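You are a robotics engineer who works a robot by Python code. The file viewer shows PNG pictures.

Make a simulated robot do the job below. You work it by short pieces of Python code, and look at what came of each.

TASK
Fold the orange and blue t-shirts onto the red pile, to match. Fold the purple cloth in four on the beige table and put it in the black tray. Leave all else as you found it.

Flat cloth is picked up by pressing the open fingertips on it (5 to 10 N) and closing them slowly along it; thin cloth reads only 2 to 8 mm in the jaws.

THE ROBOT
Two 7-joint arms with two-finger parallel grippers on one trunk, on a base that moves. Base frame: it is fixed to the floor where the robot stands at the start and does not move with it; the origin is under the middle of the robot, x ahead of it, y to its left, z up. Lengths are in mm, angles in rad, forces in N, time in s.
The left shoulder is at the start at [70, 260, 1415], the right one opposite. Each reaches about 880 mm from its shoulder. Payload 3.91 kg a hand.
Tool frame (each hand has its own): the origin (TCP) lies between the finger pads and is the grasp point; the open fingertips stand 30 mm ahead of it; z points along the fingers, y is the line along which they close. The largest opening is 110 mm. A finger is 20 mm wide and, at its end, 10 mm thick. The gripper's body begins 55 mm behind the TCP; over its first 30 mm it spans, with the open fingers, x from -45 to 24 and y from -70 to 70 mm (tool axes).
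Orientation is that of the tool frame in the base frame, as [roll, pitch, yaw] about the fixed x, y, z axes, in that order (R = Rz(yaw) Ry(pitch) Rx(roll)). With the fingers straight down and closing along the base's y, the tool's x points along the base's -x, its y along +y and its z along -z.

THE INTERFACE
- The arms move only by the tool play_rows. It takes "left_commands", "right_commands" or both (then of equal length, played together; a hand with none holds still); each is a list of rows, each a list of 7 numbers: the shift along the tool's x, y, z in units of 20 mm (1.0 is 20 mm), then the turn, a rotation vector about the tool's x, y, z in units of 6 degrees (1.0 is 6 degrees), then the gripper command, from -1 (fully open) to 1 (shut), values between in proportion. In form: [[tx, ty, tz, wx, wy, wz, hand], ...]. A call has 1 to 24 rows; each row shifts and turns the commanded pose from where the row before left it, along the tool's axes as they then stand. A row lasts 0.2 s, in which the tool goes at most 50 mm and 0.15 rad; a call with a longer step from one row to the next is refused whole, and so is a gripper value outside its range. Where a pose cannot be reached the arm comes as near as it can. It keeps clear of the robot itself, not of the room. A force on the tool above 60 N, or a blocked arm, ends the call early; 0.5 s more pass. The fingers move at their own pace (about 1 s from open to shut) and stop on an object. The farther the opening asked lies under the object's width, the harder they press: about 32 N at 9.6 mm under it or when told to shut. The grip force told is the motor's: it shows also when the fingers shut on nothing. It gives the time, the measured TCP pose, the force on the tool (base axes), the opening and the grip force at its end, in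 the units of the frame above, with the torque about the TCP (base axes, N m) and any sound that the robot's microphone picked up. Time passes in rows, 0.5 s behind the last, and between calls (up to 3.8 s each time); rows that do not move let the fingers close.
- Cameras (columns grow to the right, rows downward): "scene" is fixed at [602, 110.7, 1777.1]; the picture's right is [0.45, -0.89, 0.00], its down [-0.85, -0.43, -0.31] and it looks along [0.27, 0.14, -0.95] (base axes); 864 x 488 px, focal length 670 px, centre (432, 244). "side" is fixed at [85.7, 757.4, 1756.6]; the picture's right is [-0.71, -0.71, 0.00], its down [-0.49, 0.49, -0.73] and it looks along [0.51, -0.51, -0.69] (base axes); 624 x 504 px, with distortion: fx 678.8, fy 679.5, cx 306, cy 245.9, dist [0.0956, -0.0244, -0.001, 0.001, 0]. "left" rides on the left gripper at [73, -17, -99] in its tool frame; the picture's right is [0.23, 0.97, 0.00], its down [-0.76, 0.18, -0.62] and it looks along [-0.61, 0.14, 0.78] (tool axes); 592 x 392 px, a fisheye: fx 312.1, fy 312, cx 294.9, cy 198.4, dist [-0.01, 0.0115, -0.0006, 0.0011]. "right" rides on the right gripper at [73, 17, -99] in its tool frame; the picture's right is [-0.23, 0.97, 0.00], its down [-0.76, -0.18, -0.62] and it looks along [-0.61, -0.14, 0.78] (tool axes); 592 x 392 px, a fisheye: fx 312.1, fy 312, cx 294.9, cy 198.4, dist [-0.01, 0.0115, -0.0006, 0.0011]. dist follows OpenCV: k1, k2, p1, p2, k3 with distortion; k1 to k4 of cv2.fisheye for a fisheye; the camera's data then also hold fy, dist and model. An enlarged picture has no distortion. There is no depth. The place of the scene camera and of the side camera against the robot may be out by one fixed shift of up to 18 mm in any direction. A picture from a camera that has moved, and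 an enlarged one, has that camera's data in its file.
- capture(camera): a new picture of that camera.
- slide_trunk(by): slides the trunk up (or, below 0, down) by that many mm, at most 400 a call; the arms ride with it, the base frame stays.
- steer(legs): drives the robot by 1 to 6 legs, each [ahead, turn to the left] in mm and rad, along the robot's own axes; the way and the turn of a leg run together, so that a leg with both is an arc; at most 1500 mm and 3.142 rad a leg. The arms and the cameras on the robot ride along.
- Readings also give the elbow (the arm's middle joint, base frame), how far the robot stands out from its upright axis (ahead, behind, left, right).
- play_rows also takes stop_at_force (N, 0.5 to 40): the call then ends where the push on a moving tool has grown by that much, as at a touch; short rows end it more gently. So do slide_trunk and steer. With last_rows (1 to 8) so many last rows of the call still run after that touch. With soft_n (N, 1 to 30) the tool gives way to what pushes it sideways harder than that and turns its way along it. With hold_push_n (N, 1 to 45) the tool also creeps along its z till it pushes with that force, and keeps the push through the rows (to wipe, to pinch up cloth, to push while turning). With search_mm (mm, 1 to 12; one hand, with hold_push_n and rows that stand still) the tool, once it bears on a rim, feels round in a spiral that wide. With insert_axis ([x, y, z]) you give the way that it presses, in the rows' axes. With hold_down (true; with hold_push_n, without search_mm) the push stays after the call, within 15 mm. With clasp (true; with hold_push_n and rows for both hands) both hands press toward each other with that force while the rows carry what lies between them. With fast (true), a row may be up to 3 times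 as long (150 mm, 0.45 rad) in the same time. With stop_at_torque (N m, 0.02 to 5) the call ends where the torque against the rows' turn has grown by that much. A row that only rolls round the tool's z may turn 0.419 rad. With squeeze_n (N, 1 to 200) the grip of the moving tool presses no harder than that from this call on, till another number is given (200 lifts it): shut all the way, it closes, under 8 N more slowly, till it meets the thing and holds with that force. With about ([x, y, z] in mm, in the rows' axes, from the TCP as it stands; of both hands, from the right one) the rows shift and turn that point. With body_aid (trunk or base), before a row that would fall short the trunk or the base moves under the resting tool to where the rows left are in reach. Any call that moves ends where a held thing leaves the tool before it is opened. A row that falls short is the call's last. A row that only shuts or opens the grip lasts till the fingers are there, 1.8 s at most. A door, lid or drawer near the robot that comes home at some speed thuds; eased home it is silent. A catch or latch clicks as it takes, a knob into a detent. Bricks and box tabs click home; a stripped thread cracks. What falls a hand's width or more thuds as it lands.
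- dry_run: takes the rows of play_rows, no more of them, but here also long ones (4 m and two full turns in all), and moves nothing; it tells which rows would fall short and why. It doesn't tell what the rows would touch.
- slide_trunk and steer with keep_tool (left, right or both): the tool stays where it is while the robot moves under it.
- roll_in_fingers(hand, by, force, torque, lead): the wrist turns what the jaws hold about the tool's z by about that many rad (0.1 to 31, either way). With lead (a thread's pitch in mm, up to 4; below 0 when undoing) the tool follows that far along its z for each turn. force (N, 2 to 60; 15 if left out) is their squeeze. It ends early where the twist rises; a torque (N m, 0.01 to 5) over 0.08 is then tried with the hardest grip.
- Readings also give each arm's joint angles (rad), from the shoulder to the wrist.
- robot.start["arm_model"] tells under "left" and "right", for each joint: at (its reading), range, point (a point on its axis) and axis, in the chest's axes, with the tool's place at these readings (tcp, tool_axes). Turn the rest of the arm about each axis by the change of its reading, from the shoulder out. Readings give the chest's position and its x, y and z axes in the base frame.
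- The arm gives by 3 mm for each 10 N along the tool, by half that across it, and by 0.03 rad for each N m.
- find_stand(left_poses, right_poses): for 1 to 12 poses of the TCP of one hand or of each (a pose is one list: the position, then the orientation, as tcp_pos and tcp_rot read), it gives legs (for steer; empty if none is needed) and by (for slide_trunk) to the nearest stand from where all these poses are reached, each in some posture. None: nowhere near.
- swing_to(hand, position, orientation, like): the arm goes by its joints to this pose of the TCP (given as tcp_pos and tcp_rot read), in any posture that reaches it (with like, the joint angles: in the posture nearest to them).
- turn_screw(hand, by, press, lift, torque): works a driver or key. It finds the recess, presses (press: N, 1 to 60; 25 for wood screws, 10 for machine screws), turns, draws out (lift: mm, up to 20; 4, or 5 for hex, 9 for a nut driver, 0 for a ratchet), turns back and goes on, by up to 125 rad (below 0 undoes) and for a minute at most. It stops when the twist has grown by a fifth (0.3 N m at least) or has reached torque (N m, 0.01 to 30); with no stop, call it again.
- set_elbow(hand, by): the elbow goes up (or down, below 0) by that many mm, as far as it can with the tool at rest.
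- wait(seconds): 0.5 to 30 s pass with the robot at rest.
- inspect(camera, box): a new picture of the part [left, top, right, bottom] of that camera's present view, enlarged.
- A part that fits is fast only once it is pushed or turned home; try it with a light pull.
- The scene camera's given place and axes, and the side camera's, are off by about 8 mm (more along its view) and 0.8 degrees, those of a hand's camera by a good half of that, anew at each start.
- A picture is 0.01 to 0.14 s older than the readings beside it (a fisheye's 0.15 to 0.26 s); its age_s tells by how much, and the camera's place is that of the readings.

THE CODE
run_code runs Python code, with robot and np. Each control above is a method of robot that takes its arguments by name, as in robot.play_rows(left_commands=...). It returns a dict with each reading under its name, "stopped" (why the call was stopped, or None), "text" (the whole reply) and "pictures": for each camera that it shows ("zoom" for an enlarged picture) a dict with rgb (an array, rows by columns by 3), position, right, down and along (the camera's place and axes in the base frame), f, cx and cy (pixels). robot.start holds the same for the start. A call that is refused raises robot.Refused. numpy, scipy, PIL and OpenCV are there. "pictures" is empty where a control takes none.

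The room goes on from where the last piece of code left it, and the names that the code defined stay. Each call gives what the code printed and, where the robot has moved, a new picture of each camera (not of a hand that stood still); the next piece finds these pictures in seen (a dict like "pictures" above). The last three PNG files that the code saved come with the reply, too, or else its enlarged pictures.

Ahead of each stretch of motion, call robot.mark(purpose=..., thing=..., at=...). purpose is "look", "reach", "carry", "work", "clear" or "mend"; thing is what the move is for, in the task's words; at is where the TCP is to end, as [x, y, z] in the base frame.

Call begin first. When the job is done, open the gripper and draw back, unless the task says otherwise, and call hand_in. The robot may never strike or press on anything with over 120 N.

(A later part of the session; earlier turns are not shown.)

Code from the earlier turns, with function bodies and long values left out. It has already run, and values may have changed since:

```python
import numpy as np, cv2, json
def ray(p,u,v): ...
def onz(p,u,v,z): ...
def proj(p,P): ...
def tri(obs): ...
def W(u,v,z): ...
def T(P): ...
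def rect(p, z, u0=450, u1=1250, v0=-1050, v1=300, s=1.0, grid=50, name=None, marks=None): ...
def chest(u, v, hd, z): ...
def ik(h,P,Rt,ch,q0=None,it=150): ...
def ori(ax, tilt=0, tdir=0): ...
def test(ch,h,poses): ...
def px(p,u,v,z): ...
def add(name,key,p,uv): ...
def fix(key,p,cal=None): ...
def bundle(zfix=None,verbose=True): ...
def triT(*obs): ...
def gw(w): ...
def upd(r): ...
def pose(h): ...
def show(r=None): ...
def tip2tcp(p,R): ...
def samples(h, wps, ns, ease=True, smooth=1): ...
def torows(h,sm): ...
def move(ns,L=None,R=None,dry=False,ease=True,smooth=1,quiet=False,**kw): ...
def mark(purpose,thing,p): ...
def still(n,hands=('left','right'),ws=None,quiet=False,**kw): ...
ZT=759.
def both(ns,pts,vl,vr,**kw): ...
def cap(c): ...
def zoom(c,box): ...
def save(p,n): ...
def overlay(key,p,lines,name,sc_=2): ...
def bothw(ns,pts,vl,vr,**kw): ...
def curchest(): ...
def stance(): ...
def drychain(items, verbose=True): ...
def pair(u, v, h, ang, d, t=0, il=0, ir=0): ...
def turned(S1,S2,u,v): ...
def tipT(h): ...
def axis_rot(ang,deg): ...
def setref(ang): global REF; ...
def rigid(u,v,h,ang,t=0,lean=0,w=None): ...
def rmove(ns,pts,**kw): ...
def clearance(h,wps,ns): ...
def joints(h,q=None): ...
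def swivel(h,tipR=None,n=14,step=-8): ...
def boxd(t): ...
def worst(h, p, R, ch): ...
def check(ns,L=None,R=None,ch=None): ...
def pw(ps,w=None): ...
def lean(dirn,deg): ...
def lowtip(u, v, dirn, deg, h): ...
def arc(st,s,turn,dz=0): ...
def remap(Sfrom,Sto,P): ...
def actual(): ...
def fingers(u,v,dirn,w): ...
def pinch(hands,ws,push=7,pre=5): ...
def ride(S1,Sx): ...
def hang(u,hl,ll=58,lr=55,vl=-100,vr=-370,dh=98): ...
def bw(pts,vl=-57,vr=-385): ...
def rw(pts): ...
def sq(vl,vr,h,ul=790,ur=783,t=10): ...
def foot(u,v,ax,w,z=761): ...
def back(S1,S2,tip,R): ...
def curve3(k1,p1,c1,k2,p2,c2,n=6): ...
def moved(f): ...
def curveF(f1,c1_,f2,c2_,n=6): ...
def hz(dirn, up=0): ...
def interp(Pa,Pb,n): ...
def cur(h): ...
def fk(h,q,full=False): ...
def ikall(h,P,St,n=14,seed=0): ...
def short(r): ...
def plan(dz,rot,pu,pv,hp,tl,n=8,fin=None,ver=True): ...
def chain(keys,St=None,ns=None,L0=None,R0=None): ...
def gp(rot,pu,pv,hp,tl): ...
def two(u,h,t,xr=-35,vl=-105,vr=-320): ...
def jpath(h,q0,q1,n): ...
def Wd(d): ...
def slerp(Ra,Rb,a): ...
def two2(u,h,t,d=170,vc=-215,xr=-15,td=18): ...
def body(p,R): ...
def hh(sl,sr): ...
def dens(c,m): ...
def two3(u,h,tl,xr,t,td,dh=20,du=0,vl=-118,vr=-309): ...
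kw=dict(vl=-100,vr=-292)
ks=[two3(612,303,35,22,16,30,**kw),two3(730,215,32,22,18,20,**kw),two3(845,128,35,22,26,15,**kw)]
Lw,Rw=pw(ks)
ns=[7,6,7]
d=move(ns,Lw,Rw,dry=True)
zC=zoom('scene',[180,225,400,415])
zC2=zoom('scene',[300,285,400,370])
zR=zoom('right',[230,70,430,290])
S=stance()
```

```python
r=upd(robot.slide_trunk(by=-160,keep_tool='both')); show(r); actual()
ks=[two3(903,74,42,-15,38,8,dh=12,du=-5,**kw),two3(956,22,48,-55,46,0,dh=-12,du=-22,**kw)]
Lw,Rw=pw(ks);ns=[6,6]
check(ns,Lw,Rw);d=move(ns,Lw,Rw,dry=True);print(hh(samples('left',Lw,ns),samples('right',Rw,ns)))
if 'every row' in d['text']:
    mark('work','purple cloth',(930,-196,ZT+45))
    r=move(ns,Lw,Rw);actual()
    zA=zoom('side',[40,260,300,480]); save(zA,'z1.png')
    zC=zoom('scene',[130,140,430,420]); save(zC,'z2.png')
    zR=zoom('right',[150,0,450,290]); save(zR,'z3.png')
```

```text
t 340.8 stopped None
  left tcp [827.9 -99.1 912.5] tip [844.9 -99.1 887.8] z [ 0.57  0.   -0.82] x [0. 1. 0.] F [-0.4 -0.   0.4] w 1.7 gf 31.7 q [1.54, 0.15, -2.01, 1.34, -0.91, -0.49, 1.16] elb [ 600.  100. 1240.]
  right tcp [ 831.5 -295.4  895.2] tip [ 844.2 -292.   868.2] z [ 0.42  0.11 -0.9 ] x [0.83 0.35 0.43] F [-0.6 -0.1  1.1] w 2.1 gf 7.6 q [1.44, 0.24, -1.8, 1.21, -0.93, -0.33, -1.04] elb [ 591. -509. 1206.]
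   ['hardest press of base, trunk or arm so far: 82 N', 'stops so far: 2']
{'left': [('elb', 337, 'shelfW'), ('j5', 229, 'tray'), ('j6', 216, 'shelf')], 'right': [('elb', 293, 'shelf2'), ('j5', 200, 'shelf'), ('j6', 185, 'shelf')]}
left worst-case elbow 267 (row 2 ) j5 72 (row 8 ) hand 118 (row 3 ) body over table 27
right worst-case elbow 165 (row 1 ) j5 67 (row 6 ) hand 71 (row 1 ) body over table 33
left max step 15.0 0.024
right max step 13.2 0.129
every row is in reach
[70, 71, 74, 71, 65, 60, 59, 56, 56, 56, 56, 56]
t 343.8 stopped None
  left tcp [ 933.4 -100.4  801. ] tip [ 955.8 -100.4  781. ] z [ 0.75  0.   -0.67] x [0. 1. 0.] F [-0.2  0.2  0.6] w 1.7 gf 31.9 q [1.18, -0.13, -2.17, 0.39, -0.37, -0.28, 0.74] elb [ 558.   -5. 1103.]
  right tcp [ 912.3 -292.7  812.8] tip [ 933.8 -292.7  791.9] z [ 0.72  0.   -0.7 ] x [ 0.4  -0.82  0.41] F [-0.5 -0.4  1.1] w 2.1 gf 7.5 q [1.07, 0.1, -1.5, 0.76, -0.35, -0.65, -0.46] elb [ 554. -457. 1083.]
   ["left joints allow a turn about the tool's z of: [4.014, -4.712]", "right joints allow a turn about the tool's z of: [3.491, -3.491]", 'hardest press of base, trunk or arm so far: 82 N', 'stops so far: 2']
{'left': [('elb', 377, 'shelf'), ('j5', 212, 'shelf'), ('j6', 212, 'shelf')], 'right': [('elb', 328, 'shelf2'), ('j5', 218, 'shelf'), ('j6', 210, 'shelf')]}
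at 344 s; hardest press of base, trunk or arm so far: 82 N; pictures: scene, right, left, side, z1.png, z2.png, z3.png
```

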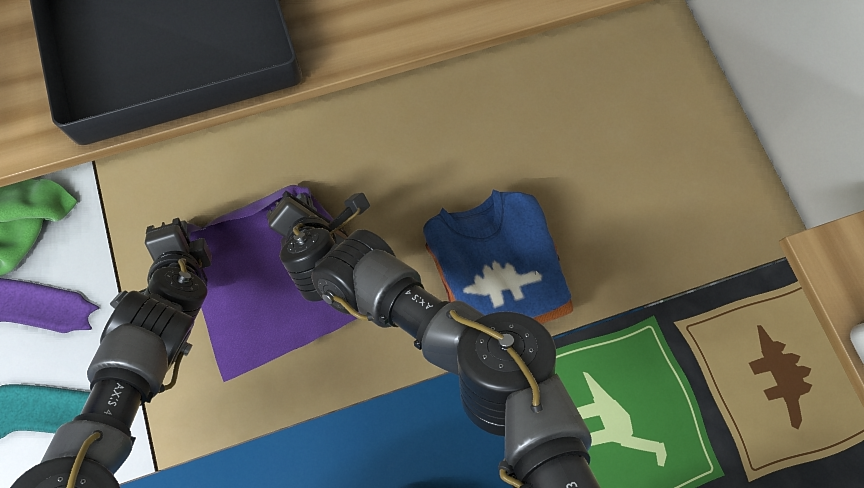

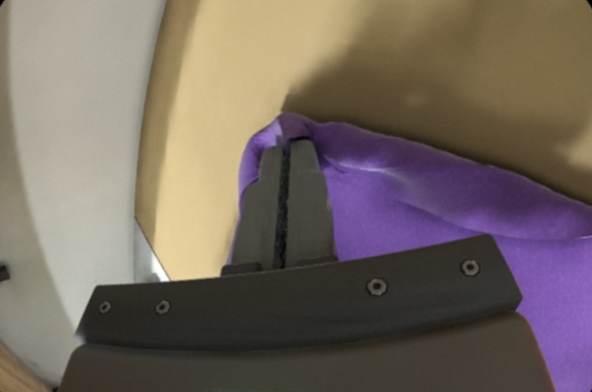

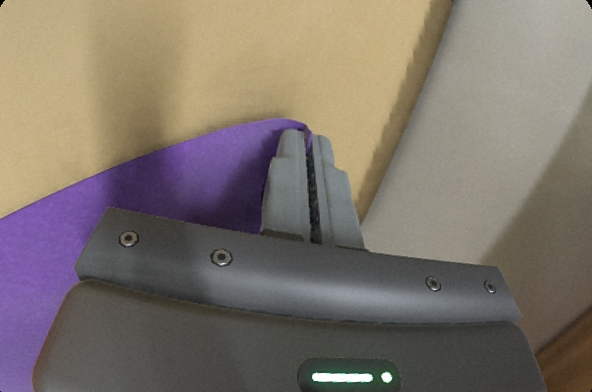

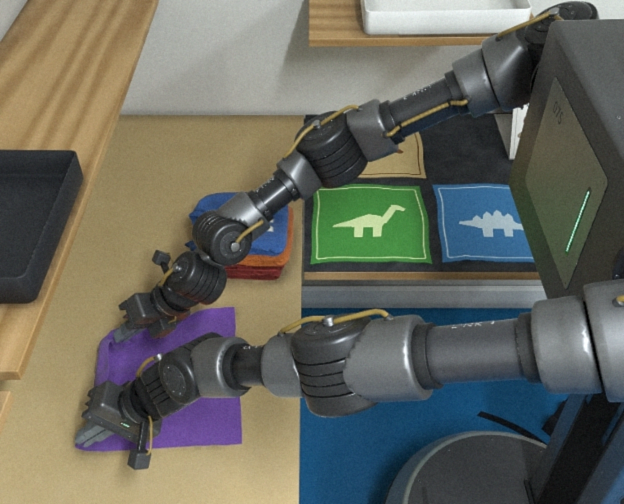

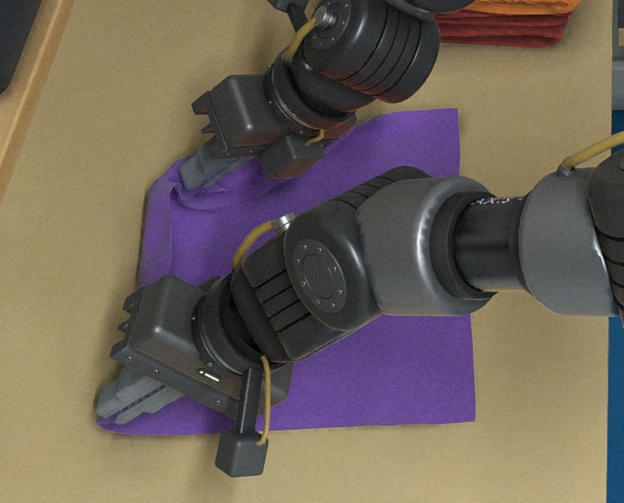

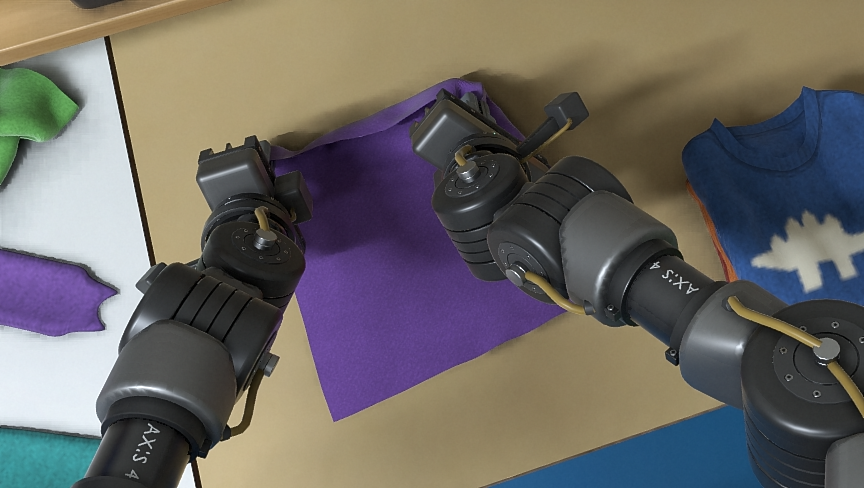

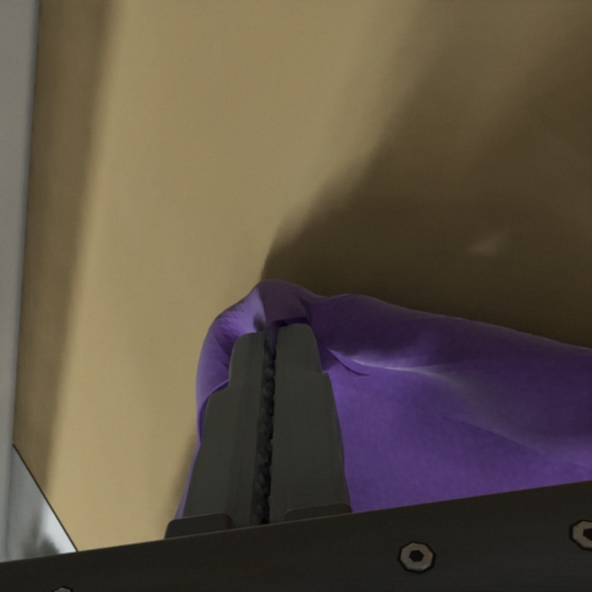

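```python
fc=fix('scene',zC);fa=fix('side',zA)
print('K3',T(onz(fc,333,421,761)).round(),T(onz(fa,476,421,761)).round(),'K2',T(onz(fa,457,108,761)).round())
L0,R0=cur('left'),cur('right')
Lw=[((958,-100,ZT+24),L0[1],20),((935,-98,ZT+62),L0[1],28),((845,-95,ZT+85),ori(90,25,0),36)]
Rw=[((940,-298,ZT+42),R0[1],26),((925,-305,ZT+82),ori(-62,45,0),36),((845,-375,ZT+95),ori(-90,25,0),36)]
ns=[4,3,6]
check(ns,Lw,Rw);d=move(ns,Lw,Rw,dry=True);print(hh(samples('left',Lw,ns),samples('right',Rw,ns)))
```

```text
K3 [ 706. -102.  761.] [705. -96. 761.] K2 [ 742. -386.  761.]
left worst-case elbow 267 (row 10 ) j5 71 (row 9 ) hand 115 (row 12 ) body over table 27
right worst-case elbow 123 (row 13 ) j5 66 (row 6 ) hand 104 (row 9 ) body over table 34
left max step 16.4 0.076
right max step 19.2 0.113
every row is in reach
[57, 58, 60, 62, 66, 72, 79, 92, 105, 120, 136, 151, 160]
at 344 s; hardest press of base, trunk or arm so far: 82 N; pictures: scene, side
```

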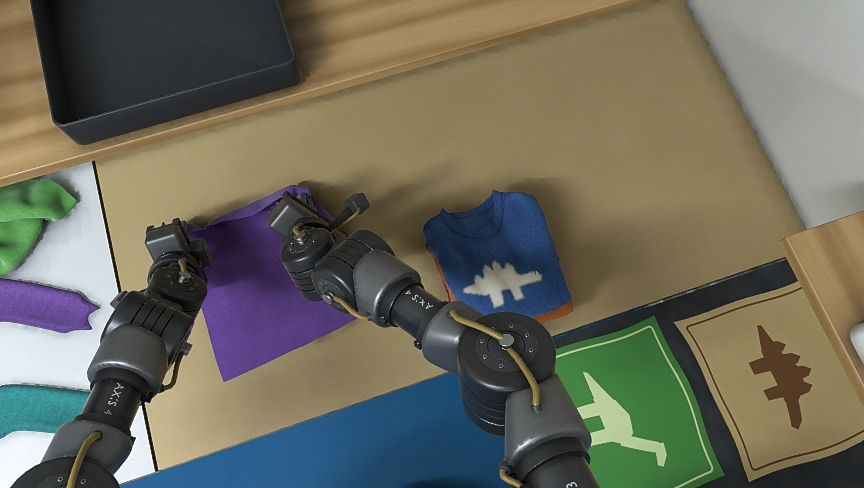

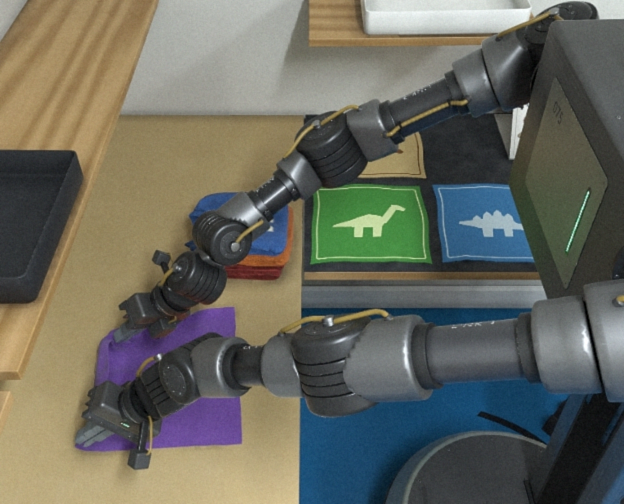

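```python
Rw[-1]=((855,-350,ZT+95),ori(-85,25,0),36)
mark('clear','purple cloth',(835,-220,ZT+115))
r=move(ns,Lw,Rw);actual()
zA=zoom('side',[30,270,290,490]); save(zA,'z1.png')
zC=zoom('scene',[110,130,430,420]); 
rect(fix('scene',zC),761,660,1080,-450,-20,2.2,20,'rect.png');
```

```text
t 347.2 stopped None
  left tcp [832.5 -94.3 870.7] tip [845.3 -94.4 843.5] z [ 0.42 -0.   -0.91] x [-0.  1. -0.] F [-0.4 -0.1  0.5] w 35.5 gf 0.0 q [1.44, 0.12, -1.92, 1.1, -0.94, -0.32, 0.99] elb [ 597.   85. 1204.]
  right tcp [ 841.7 -348.8  881.4] tip [ 854.5 -349.   854.3] z [ 0.43 -0.01 -0.9 ] x [ 0.08 -1.    0.04] F [-0.6 -0.3  0.7] w 35.9 gf 0.0 q [1.03, 0.24, -0.89, 1.07, -1.2, -0.93, 0.21] elb [ 550. -516. 1089.]
   ["left joints allow a turn about the tool's z of: [4.363, -5.061]", "right joints allow a turn about the tool's z of: [5.411, -4.189]", 'hardest press of base, trunk or arm so far: 82 N', 'stops so far: 2']
{'left': [('elb', 339, 'shelfW'), ('j5', 196, 'shelf'), ('j6', 188, 'shelf')], 'right': [('elb', 268, 'shelf2'), ('j5', 178, 'shelf'), ('j6', 178, 'shelf')]}
at 347 s; hardest press of base, trunk or arm so far: 82 N; pictures: scene, right, left, side, z1.png, rect.png
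```

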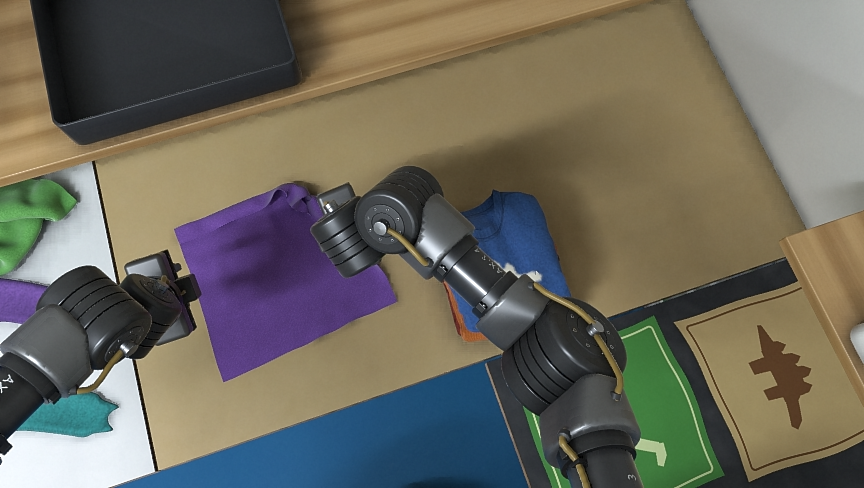

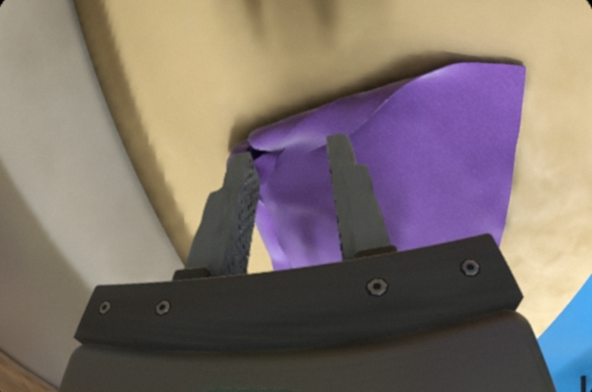

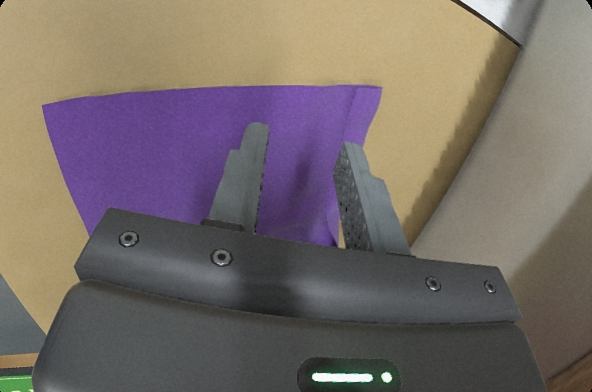

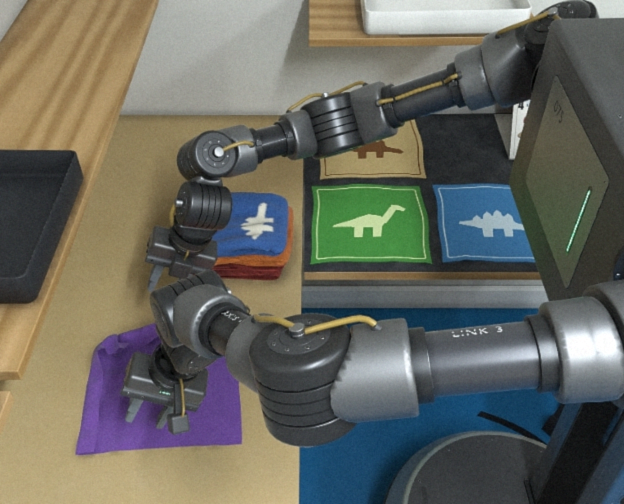

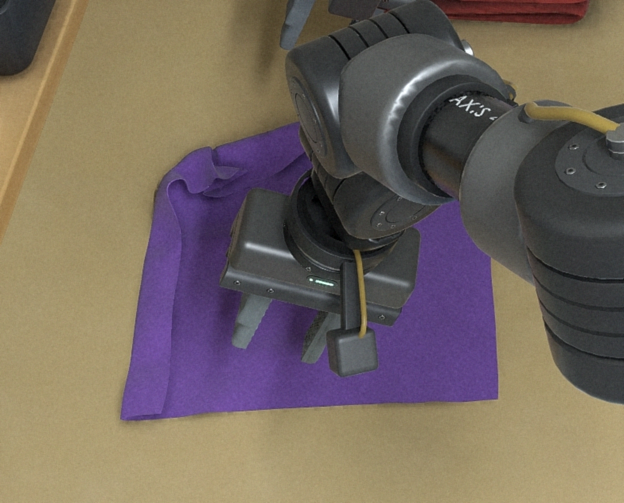

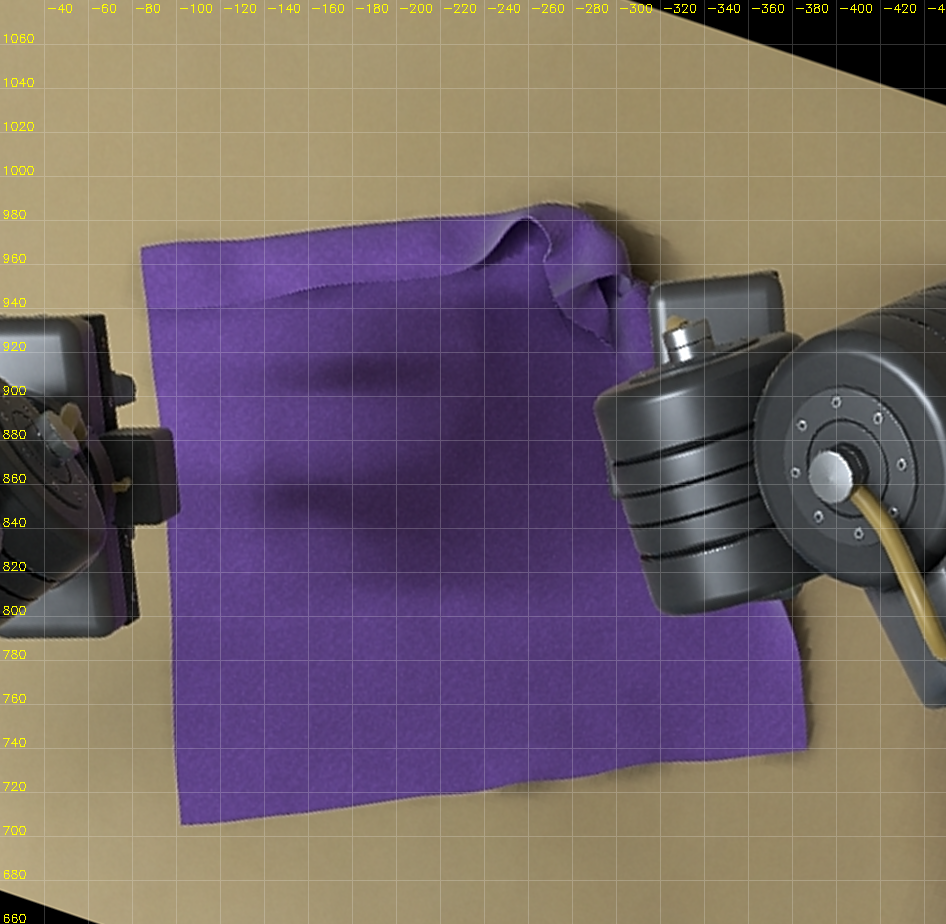

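```python
zS=zoom('scene',[200,270,420,400]); save(zS,'z1.png')
pl=cap('left');pr=cap('right')
zr=zoom('right',[380,30,560,210]); save(zr,'z2.png')
zl=zoom('left',[20,60,160,200]); save(zl,'z3.png')
```

```text
at 347 s; hardest press of base, trunk or arm so far: 82 N; pictures: z1.png, z2.png, z3.png
```

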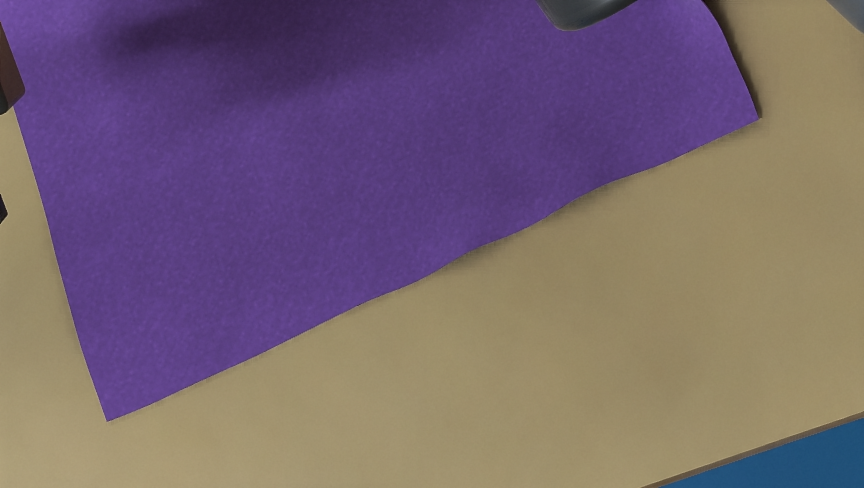

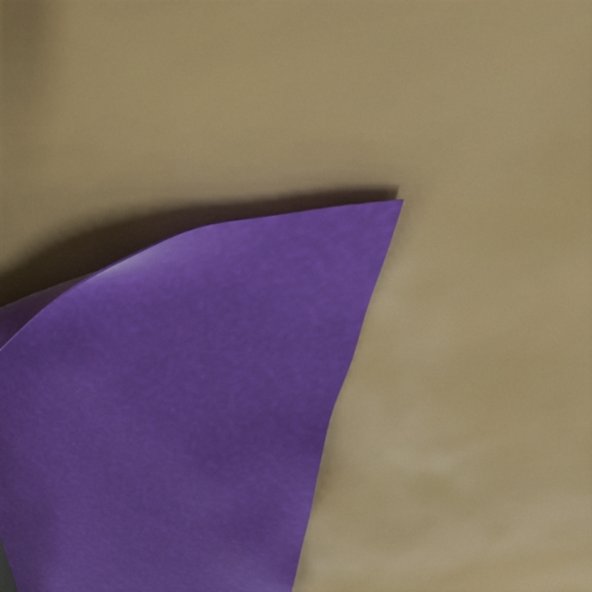

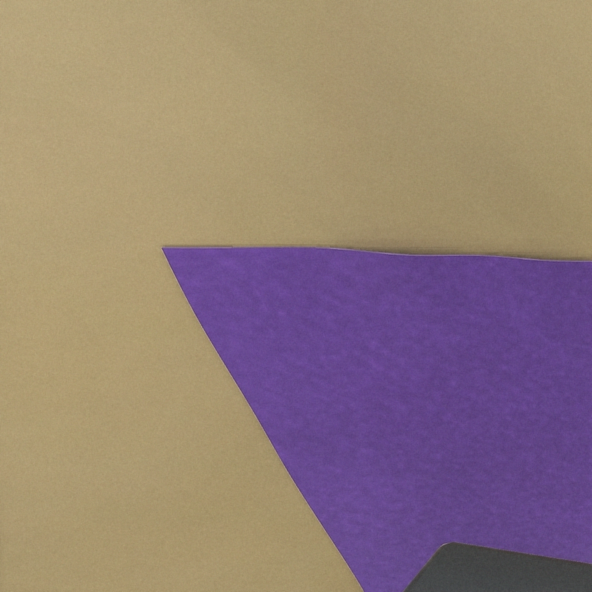

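```python
k3,e3=triT(('scene',zS,107,421),('left',zl,162,248));k2,e2=triT(('scene',zS,760,118),('right',zr,403,199));print(k3,e3,k2,e2)
print(triT(('scene',zS,715,15),('right',zr,205,226)))
t_=(k2-k3)[:2];t_/=np.linalg.norm(t_);n_=np.array([-t_[1],t_[0]]);ang=np.degrees(np.arctan2(n_[1],n_[0]));print(t_,n_,ang,np.linalg.norm((k2-k3)[:2]))
pL=k3[:2]+32*n_+17*t_;pR=k2[:2]+32*n_-19*t_;print(pL,pR)
OL,OR=ori(90+ang),ori(-90+ang)
Lw=[((*pL,ZT+35),OL,36),((*pL,ZT+10),OL,36)];Rw=[((*pR,ZT+40),OR,36),((*pR,ZT+10),OR,36)]
ns=[6,3];check(ns,Lw,Rw);d=move(ns,Lw,Rw,dry=True)
S=stance();St=(S[0],S[1],S[2],1424)
def two4(u,h,t,d=250,vc=-225): return ((u,vc+d/2,ZT+h),ori(90,t,0)),((u,vc-d/2,ZT+h),ori(-90,t,0))
chain([(((*pL,ZT-3),OL),((*pR,ZT-3),OR))],ns=[2])
chain([(((*pL,ZT+160),OL),((*pR,ZT+160),OR)),two4(690,285,25),two4(630,270,30),two4(810,110,25),two4(740,100,15),two4(670,2,0)],St=St,ns=[3,4,3,4,3,3])
overlay('scene',zS,foot(*pL,90+ang,36)+foot(*pR,-90+ang,36),'o1.png',1)
```

```text
[ 707. -102.  756.] [0.8, 0.8] [ 738. -384.  774.] [2.6, 2.6]
(array([ 779., -382.,  791.]), [0.2, 0.2])
[ 0.10927082 -0.99401202] [0.99401202 0.10927082] 6.273283509083957 283.6987839240768
[ 740.66598851 -115.40153788] [ 767.73223883 -361.61710532]
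left worst-case elbow 267 (row 1 ) j5 80 (row 1 ) hand 122 (row 1 ) body over table 95
right worst-case elbow 147 (row 1 ) j5 60 (row 6 ) hand 107 (row 1 ) body over table 95
left max step 19.9 0.085
right max step 17.4 0.083
every row is in reach
every row is in reach
     [267, 91, 137, 82] [155, 72, 119, 82]
every row is in reach
     [298, 95, 80, 87] [87, 79, 65, 87]
at 347 s; hardest press of base, trunk or arm so far: 82 N; pictures: scene, side, o1.png
```

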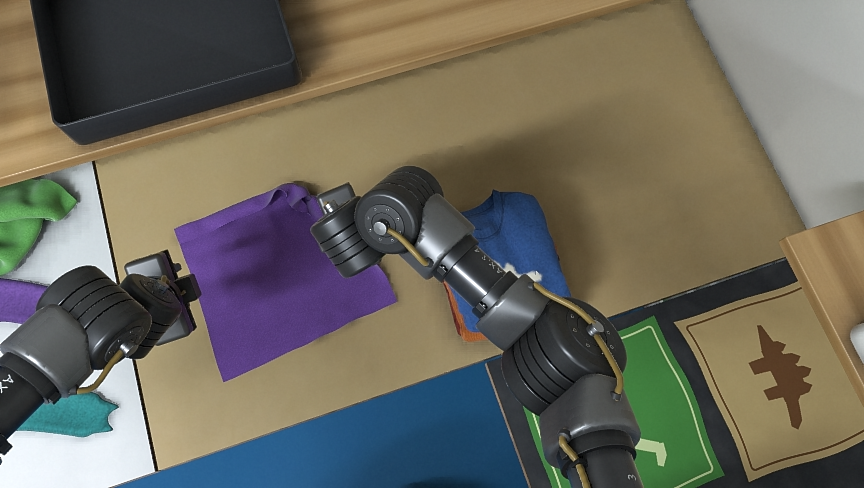

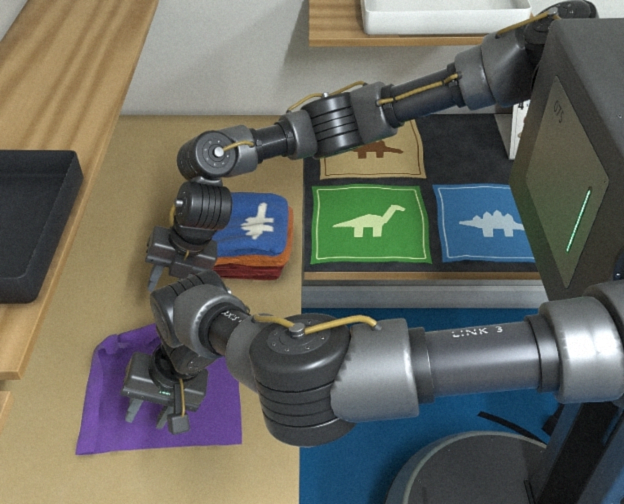

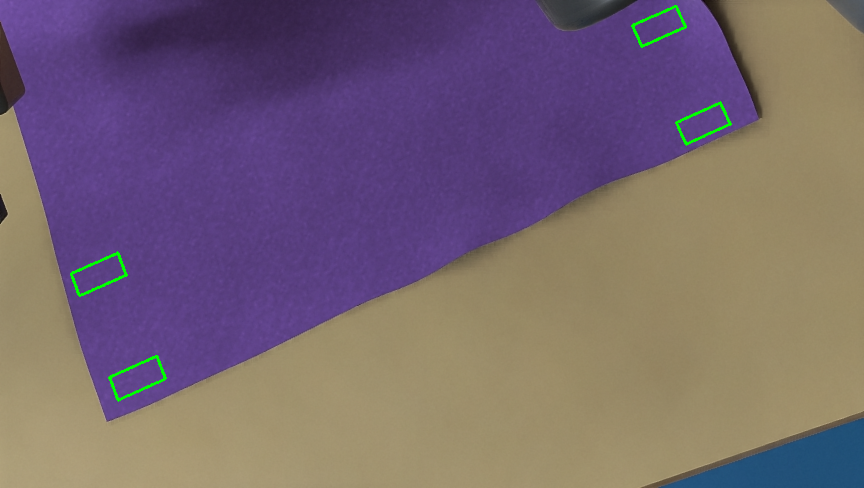

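```python
pL=k3[:2]+31*n_+17*t_;pR=k2[:2]+32*n_-20*t_;pRi=pR-10*t_
Lw=[((*pL,ZT+32),OL,36),((*pL,ZT+9),OL,36)];Rw=[((*pRi,ZT+32),OR,36),((*pR,ZT+10),OR,36)]
ns=[6,3];d=move(ns,Lw,Rw,dry=True)
mark('reach','purple cloth',((pL[0]+pR[0])/2,(pL[1]+pR[1])/2,ZT+32))
r=move(ns,Lw,Rw,quiet=True)
r=pinch(['left','right'],[27,18,9],push=8,pre=5)
zr=zoom('right',[190,40,400,250]); save(zr,'z2.png')
zl=zoom('left',[200,40,410,250]); save(zl,'z3.png')
```

```text
left max step 20.3 0.085
right max step 18.3 0.083
every row is in reach
t 357.2 stopped None
  left tcp [ 738.4 -115.8  791.2] tip [ 738.5 -115.8  761.2] z [ 0. -0. -1.] x [-0.11  0.99 -0.  ] F [ 0.5 -1.2  7.4] w 1.5 gf 31.6 q [1.29, -0.02, -1.87, 0.82, -1.16, -0.01, 1.0] elb [ 582.   32. 1150.]
  right tcp [ 767.4 -359.9  791. ] tip [ 767.3 -359.7  761. ] z [-0.    0.01 -1.  ] x [ 0.12 -0.99 -0.01] F [-2.2  0.2  9.4] w 1.9 gf 12.0 q [1.08, 0.12, -1.04, 0.58, -1.36, -0.62, 0.14] elb [ 563. -467. 1101.]
   ["left joints allow a turn about the tool's z of: [4.363, -4.712]", "right joints allow a turn about the tool's z of: [5.76, -4.014]", 'hardest press of base, trunk or arm so far: 82 N', 'stops so far: 2']
at 357 s; hardest press of base, trunk or arm so far: 82 N; pictures: scene, right, left, side, z2.png, z3.png
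```

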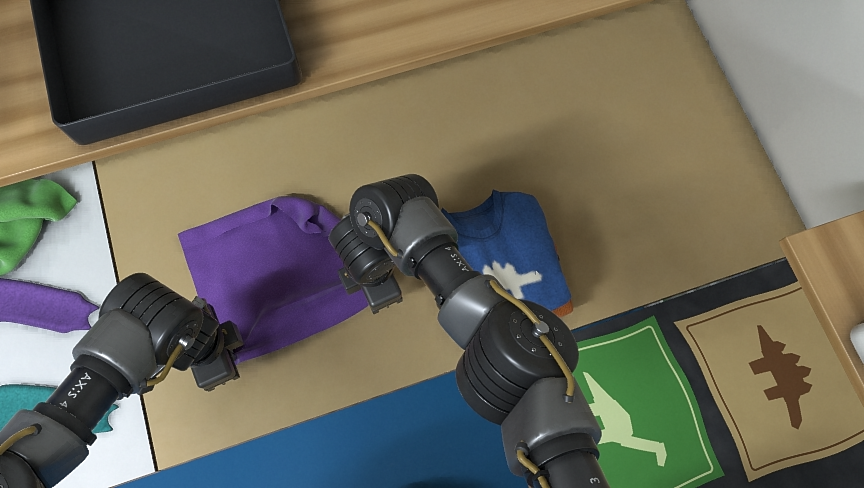

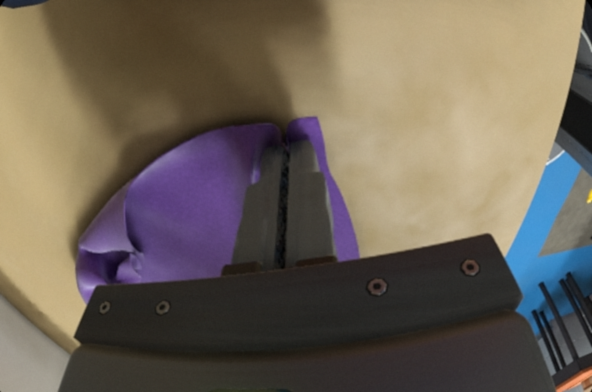

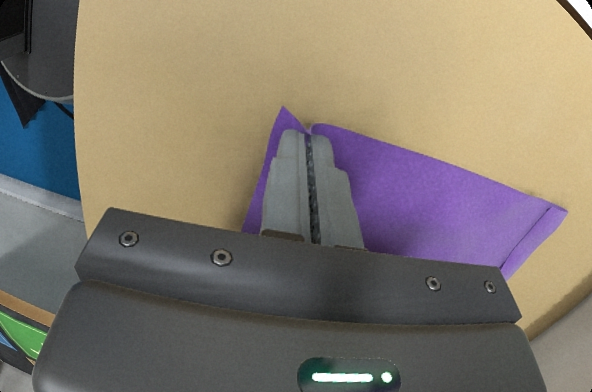

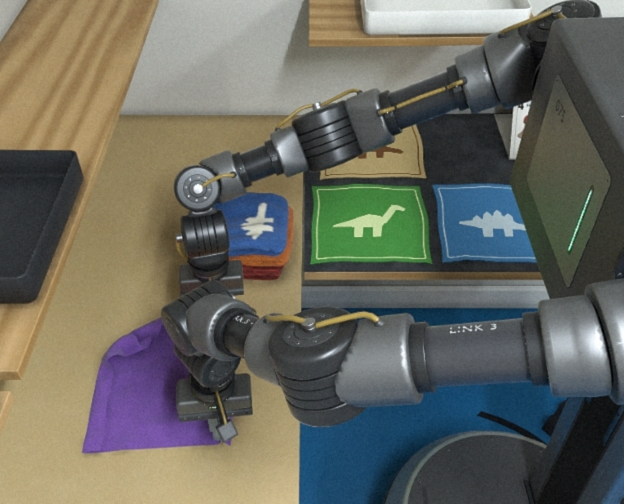

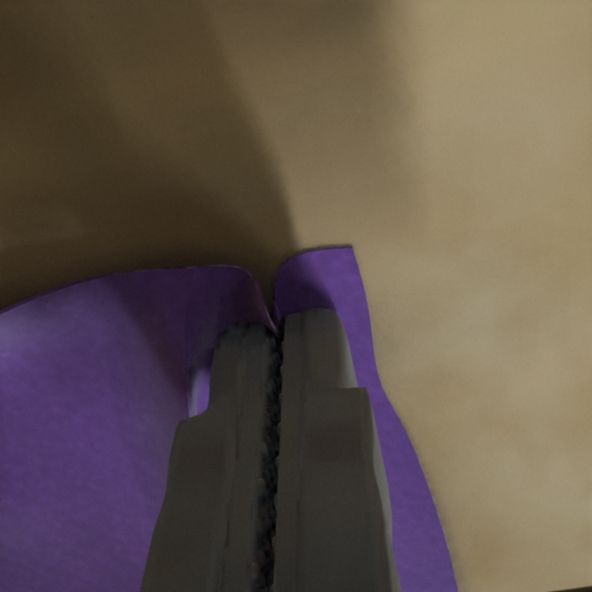

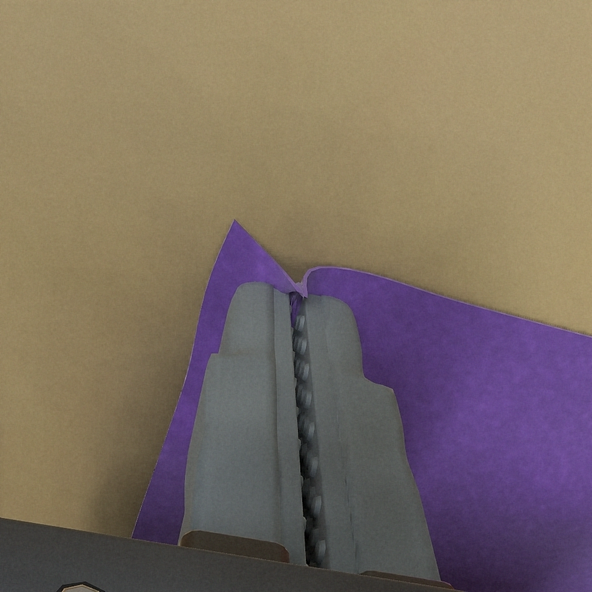

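```python
mark('work','purple cloth',(660,-225,ZT+305))
r=upd(robot.slide_trunk(by=160)); show(r); print(stance())
def two4(u,h,t,d=247,vc=-228): return ((u,vc+d/2,ZT+h),ori(90,t,0)),((u,vc-d/2,ZT+h),ori(-90,t,0))
Lw,Rw=pw([two4(725,262,12),two4(660,283,25)]);ns=[5,4]
check(ns,Lw,Rw);d=move(ns,Lw,Rw,dry=True)
if 'every row' in d['text'] and r['left_gripper_width' if 'left_gripper_width' in r else [k for k in r if 'left' in k and 'open' in k][0]]>0.5:
    r=move(ns,Lw,Rw);actual()
zA=zoom('side',[170,200,390,440]); save(zA,'z1.png')
zC=zoom('scene',[130,250,440,470]); save(zC,'z2.png')
```

```text
t 359.7 stopped None
  left tcp [ 739.6 -115.4  947.1] tip [ 739.6 -115.3  917.1] z [-0.  0. -1.] x [-0.11  0.99  0.  ] F [-0.3  0.4  0.6] w 1.5 gf 31.9 q [1.28, -0.03, -1.88, 0.8, -1.16, -0.01, 0.99] elb [ 581.   30. 1308.]
  right tcp [ 768.  -360.4  946.1] tip [ 767.8 -360.2  916.1] z [-0.01  0.01 -1.  ] x [ 0.11 -0.99 -0.01] F [-0.3 -0.4  0.4] w 1.9 gf 12.2 q [1.08, 0.12, -1.06, 0.58, -1.35, -0.61, 0.14] elb [ 562. -467. 1259.]
   ['hardest press of base, trunk or arm so far: 82 N', 'stops so far: 2']
(np.float64(152.0), np.float64(-188.5), np.float64(-0.2), np.float64(1423.8))
left worst-case elbow 298 (row 1 ) j5 106 (row 1 ) hand 125 (row 1 ) body over table 254
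right worst-case elbow 99 (row 9 ) j5 91 (row 1 ) hand 103 (row 1 ) body over table 254
left max step 24.6 0.069
right max step 26.8 0.069
every row is in reach
t 362.3 stopped None
  left tcp [ 646.8 -104.6 1070.4] tip [ 659.5 -104.7 1043.2] z [ 0.42 -0.   -0.91] x [-0.  1. -0.] F [-0.3 -0.4  0.7] w 1.5 gf 31.9 q [1.59, 0.15, -2.01, 1.95, -1.25, -0.57, 1.81] elb [ 600.   98. 1417.]
  right tcp [ 646.6 -351.1 1069.6] tip [ 659.5 -351.2 1042.5] z [ 0.43 -0.   -0.9 ] x [-0. -1.  0.] F [-0.6 -0.1  0.3] w 1.9 gf 12.0 q [1.41, 0.42, -1.76, 2.04, -1.43, -0.69, 1.62] elb [ 572. -578. 1360.]
   ["left joints allow a turn about the tool's z of: [4.887, -1.222]", "right joints allow a turn about the tool's z of: [1.396, -4.712]", 'hardest press of base, trunk or arm so far: 82 N', 'stops so far: 2']
{'left': [('elb', 399, 'shelfW'), ('j5', 398, 'tray'), ('j6', 382, 'tray')], 'right': [('elb', 314, 'tray2'), ('j5', 389, 'tray'), ('j6', 383, 'tray')]}
at 363 s; hardest press of base, trunk or arm so far: 82 N; pictures: scene, right, left, side, z1.png, z2.png
```

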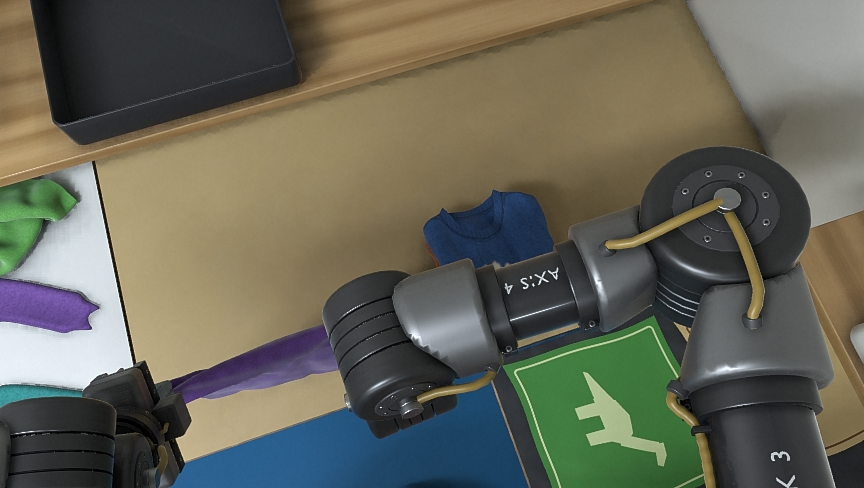

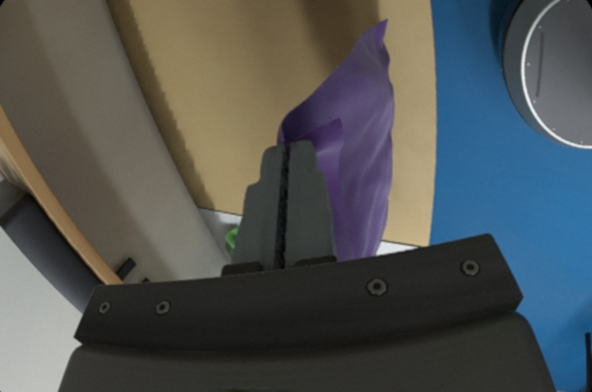

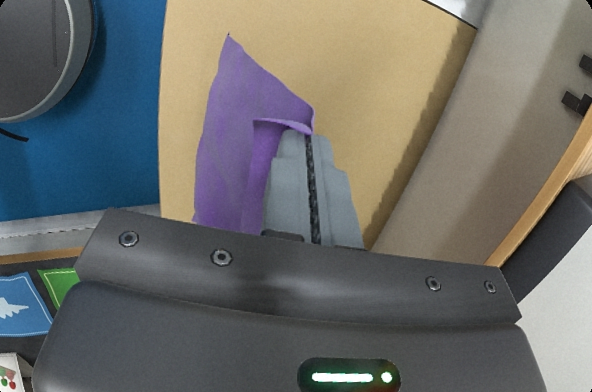

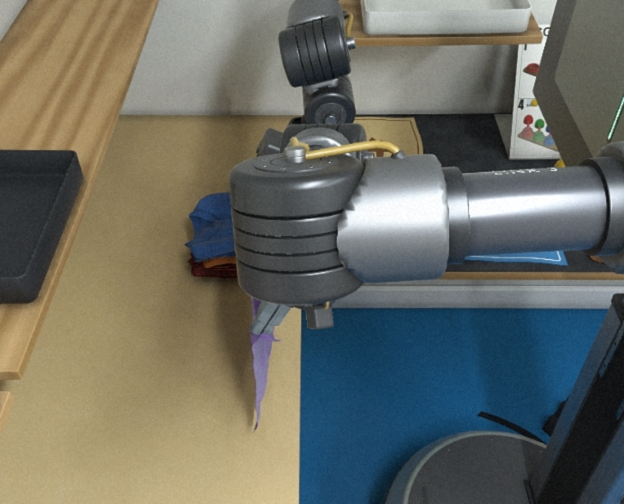

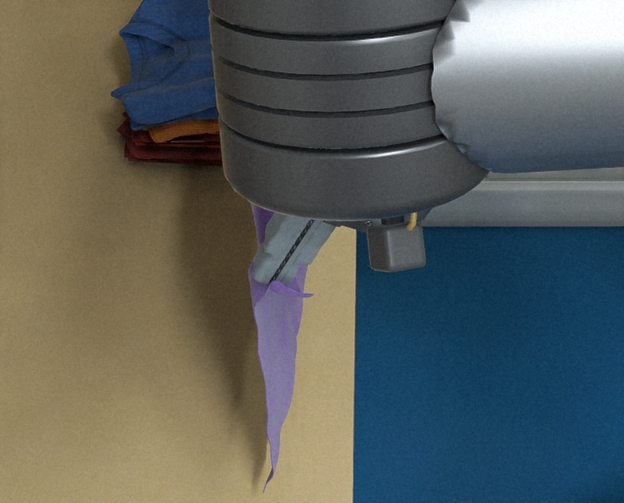

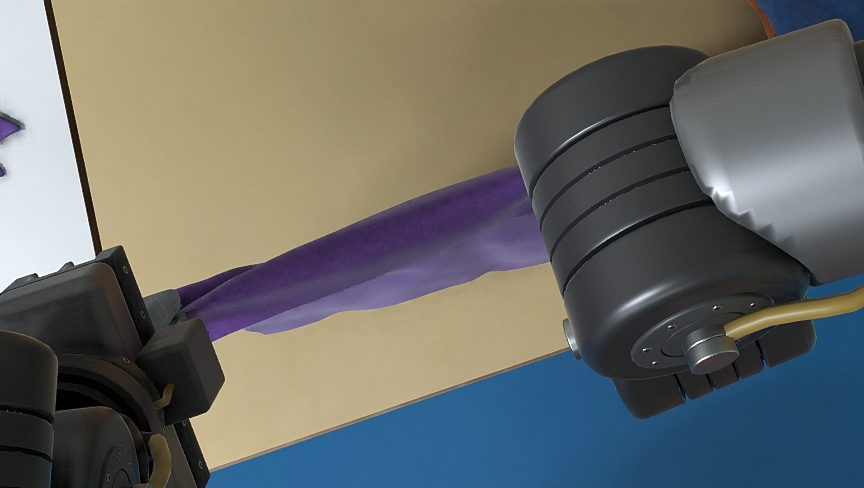

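```python
zl=zoom('left',[170,10,340,230]); save(zl,'z1.png')
zr=zoom('right',[260,0,430,260]); save(zr,'z2.png')
zA=zoom('side',[220,310,310,440]); save(zA,'z3.png')
```

```text
at 364 s; hardest press of base, trunk or arm so far: 82 N; pictures: z1.png, z2.png, z3.png
```

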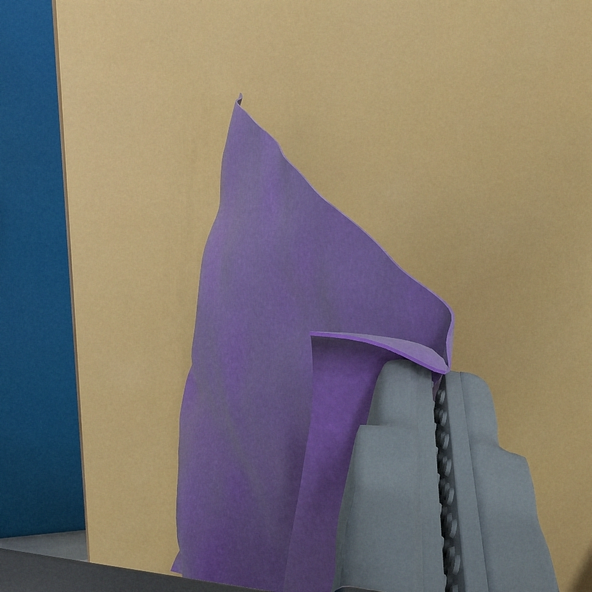

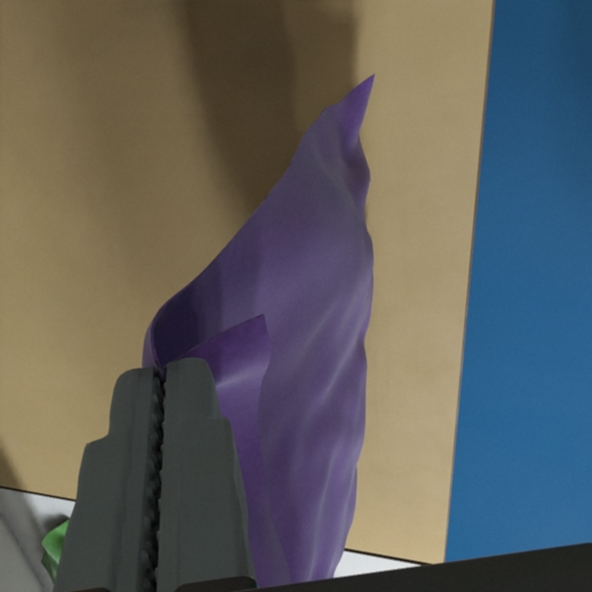

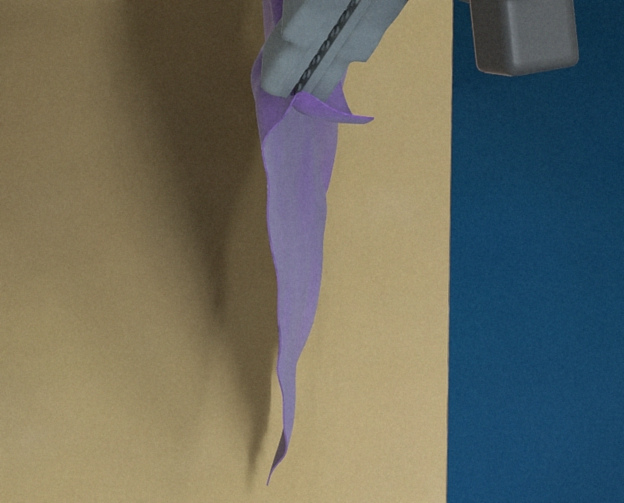

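```python
print('K1',triT(('side',zA,268,486),('left',zl,241,93)))
print('C2',triT(('right',zr,375,73),('left',zl,171,571)))
k,e_=triT(('side',zA,374,119),('left',zl,310,332));print('K3',k,e_,(pose('left')[1].T@(W(*k)-W(*tipT('left')))).round(1))
o,d=ray(fix('right',zr),264,314);p,R=pose('right');o=R.T@(o-p)-np.array([0,0,30]);d=R.T@d
print([(o+d*(z-o[2])/d[2]).round(1).tolist() for z in(-5,0,8,15)])
```

```text
K1 (array([688., -97., 787.]), [2.6, 2.6])
C2 (array([ 657., -379.,  810.]), [3.4, 3.4])
K3 [ 635.  -86. 1042.] [1.5, 1.5] [ 18.7 -22.7  -9.4]
[[16.3, 24.9, -5.0], [14.0, 25.2, 0.0], [10.3, 25.7, 8.0], [7.0, 26.1, 15.0]]
at 364 s; hardest press of base, trunk or arm so far: 82 N; pictures: none, as the robot has not moved
```

```python
Lw,Rw=pw([two4(645,264,27),two4(742,200,25),two4(842,108,27)]);ns=[3,6,7]
check(ns,Lw,Rw);d=move(ns,Lw,Rw,dry=True)
if 'every row' in d['text']:
    mark('work','purple cloth',(828,-228,ZT+135))
    r=move(ns,Lw,Rw);actual()
    zA=zoom('side',[100,270,320,480]); save(zA,'z1.png')
    zC=zoom('scene',[150,200,440,430])
    rect(fix('scene',zC),761,610,900,-430,-50,2.6,20,'rect.png');
```

```text
left worst-case elbow 299 (row 11 ) j5 76 (row 16 ) hand 112 (row 16 ) body over table 152
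right worst-case elbow 93 (row 3 ) j5 89 (row 16 ) hand 112 (row 16 ) body over table 152
left max step 21.5 0.014
right max step 21.5 0.012
every row is in reach
t 367.6 stopped None
  left tcp [ 827.9 -103.9  892.8] tip [ 841.3 -103.9  866. ] z [ 0.45  0.   -0.89] x [0. 1. 0.] F [-0.8 -0.2  0.8] w 1.5 gf 32.3 q [1.2, -0.07, -2.18, 0.68, -0.63, -0.2, 0.92] elb [ 566.   18. 1271.]
  right tcp [ 827.8 -351.4  892.7] tip [ 841.3 -351.3  865.9] z [ 0.45  0.   -0.89] x [ 0. -1.  0.] F [-0.6 -0.2  0.7] w 1.9 gf 12.2 q [1.17, 0.16, -1.96, 0.84, -0.62, -0.33, 0.69] elb [ 564. -482. 1266.]
   ["left joints allow a turn about the tool's z of: [4.189, -4.538]", "right joints allow a turn about the tool's z of: [4.887, -4.189]", 'hardest press of base, trunk or arm so far: 82 N', 'stops so far: 2']
{'left': [('elb', 376, 'shelfW'), ('j5', 218, 'shelf'), ('j6', 194, 'shelf')], 'right': [('elb', 343, 'shelf2'), ('j5', 213, 'shelf'), ('j6', 193, 'shelf')]}
at 368 s; hardest press of base, trunk or arm so far: 82 N; pictures: scene, right, left, side, z1.png, rect.png
```

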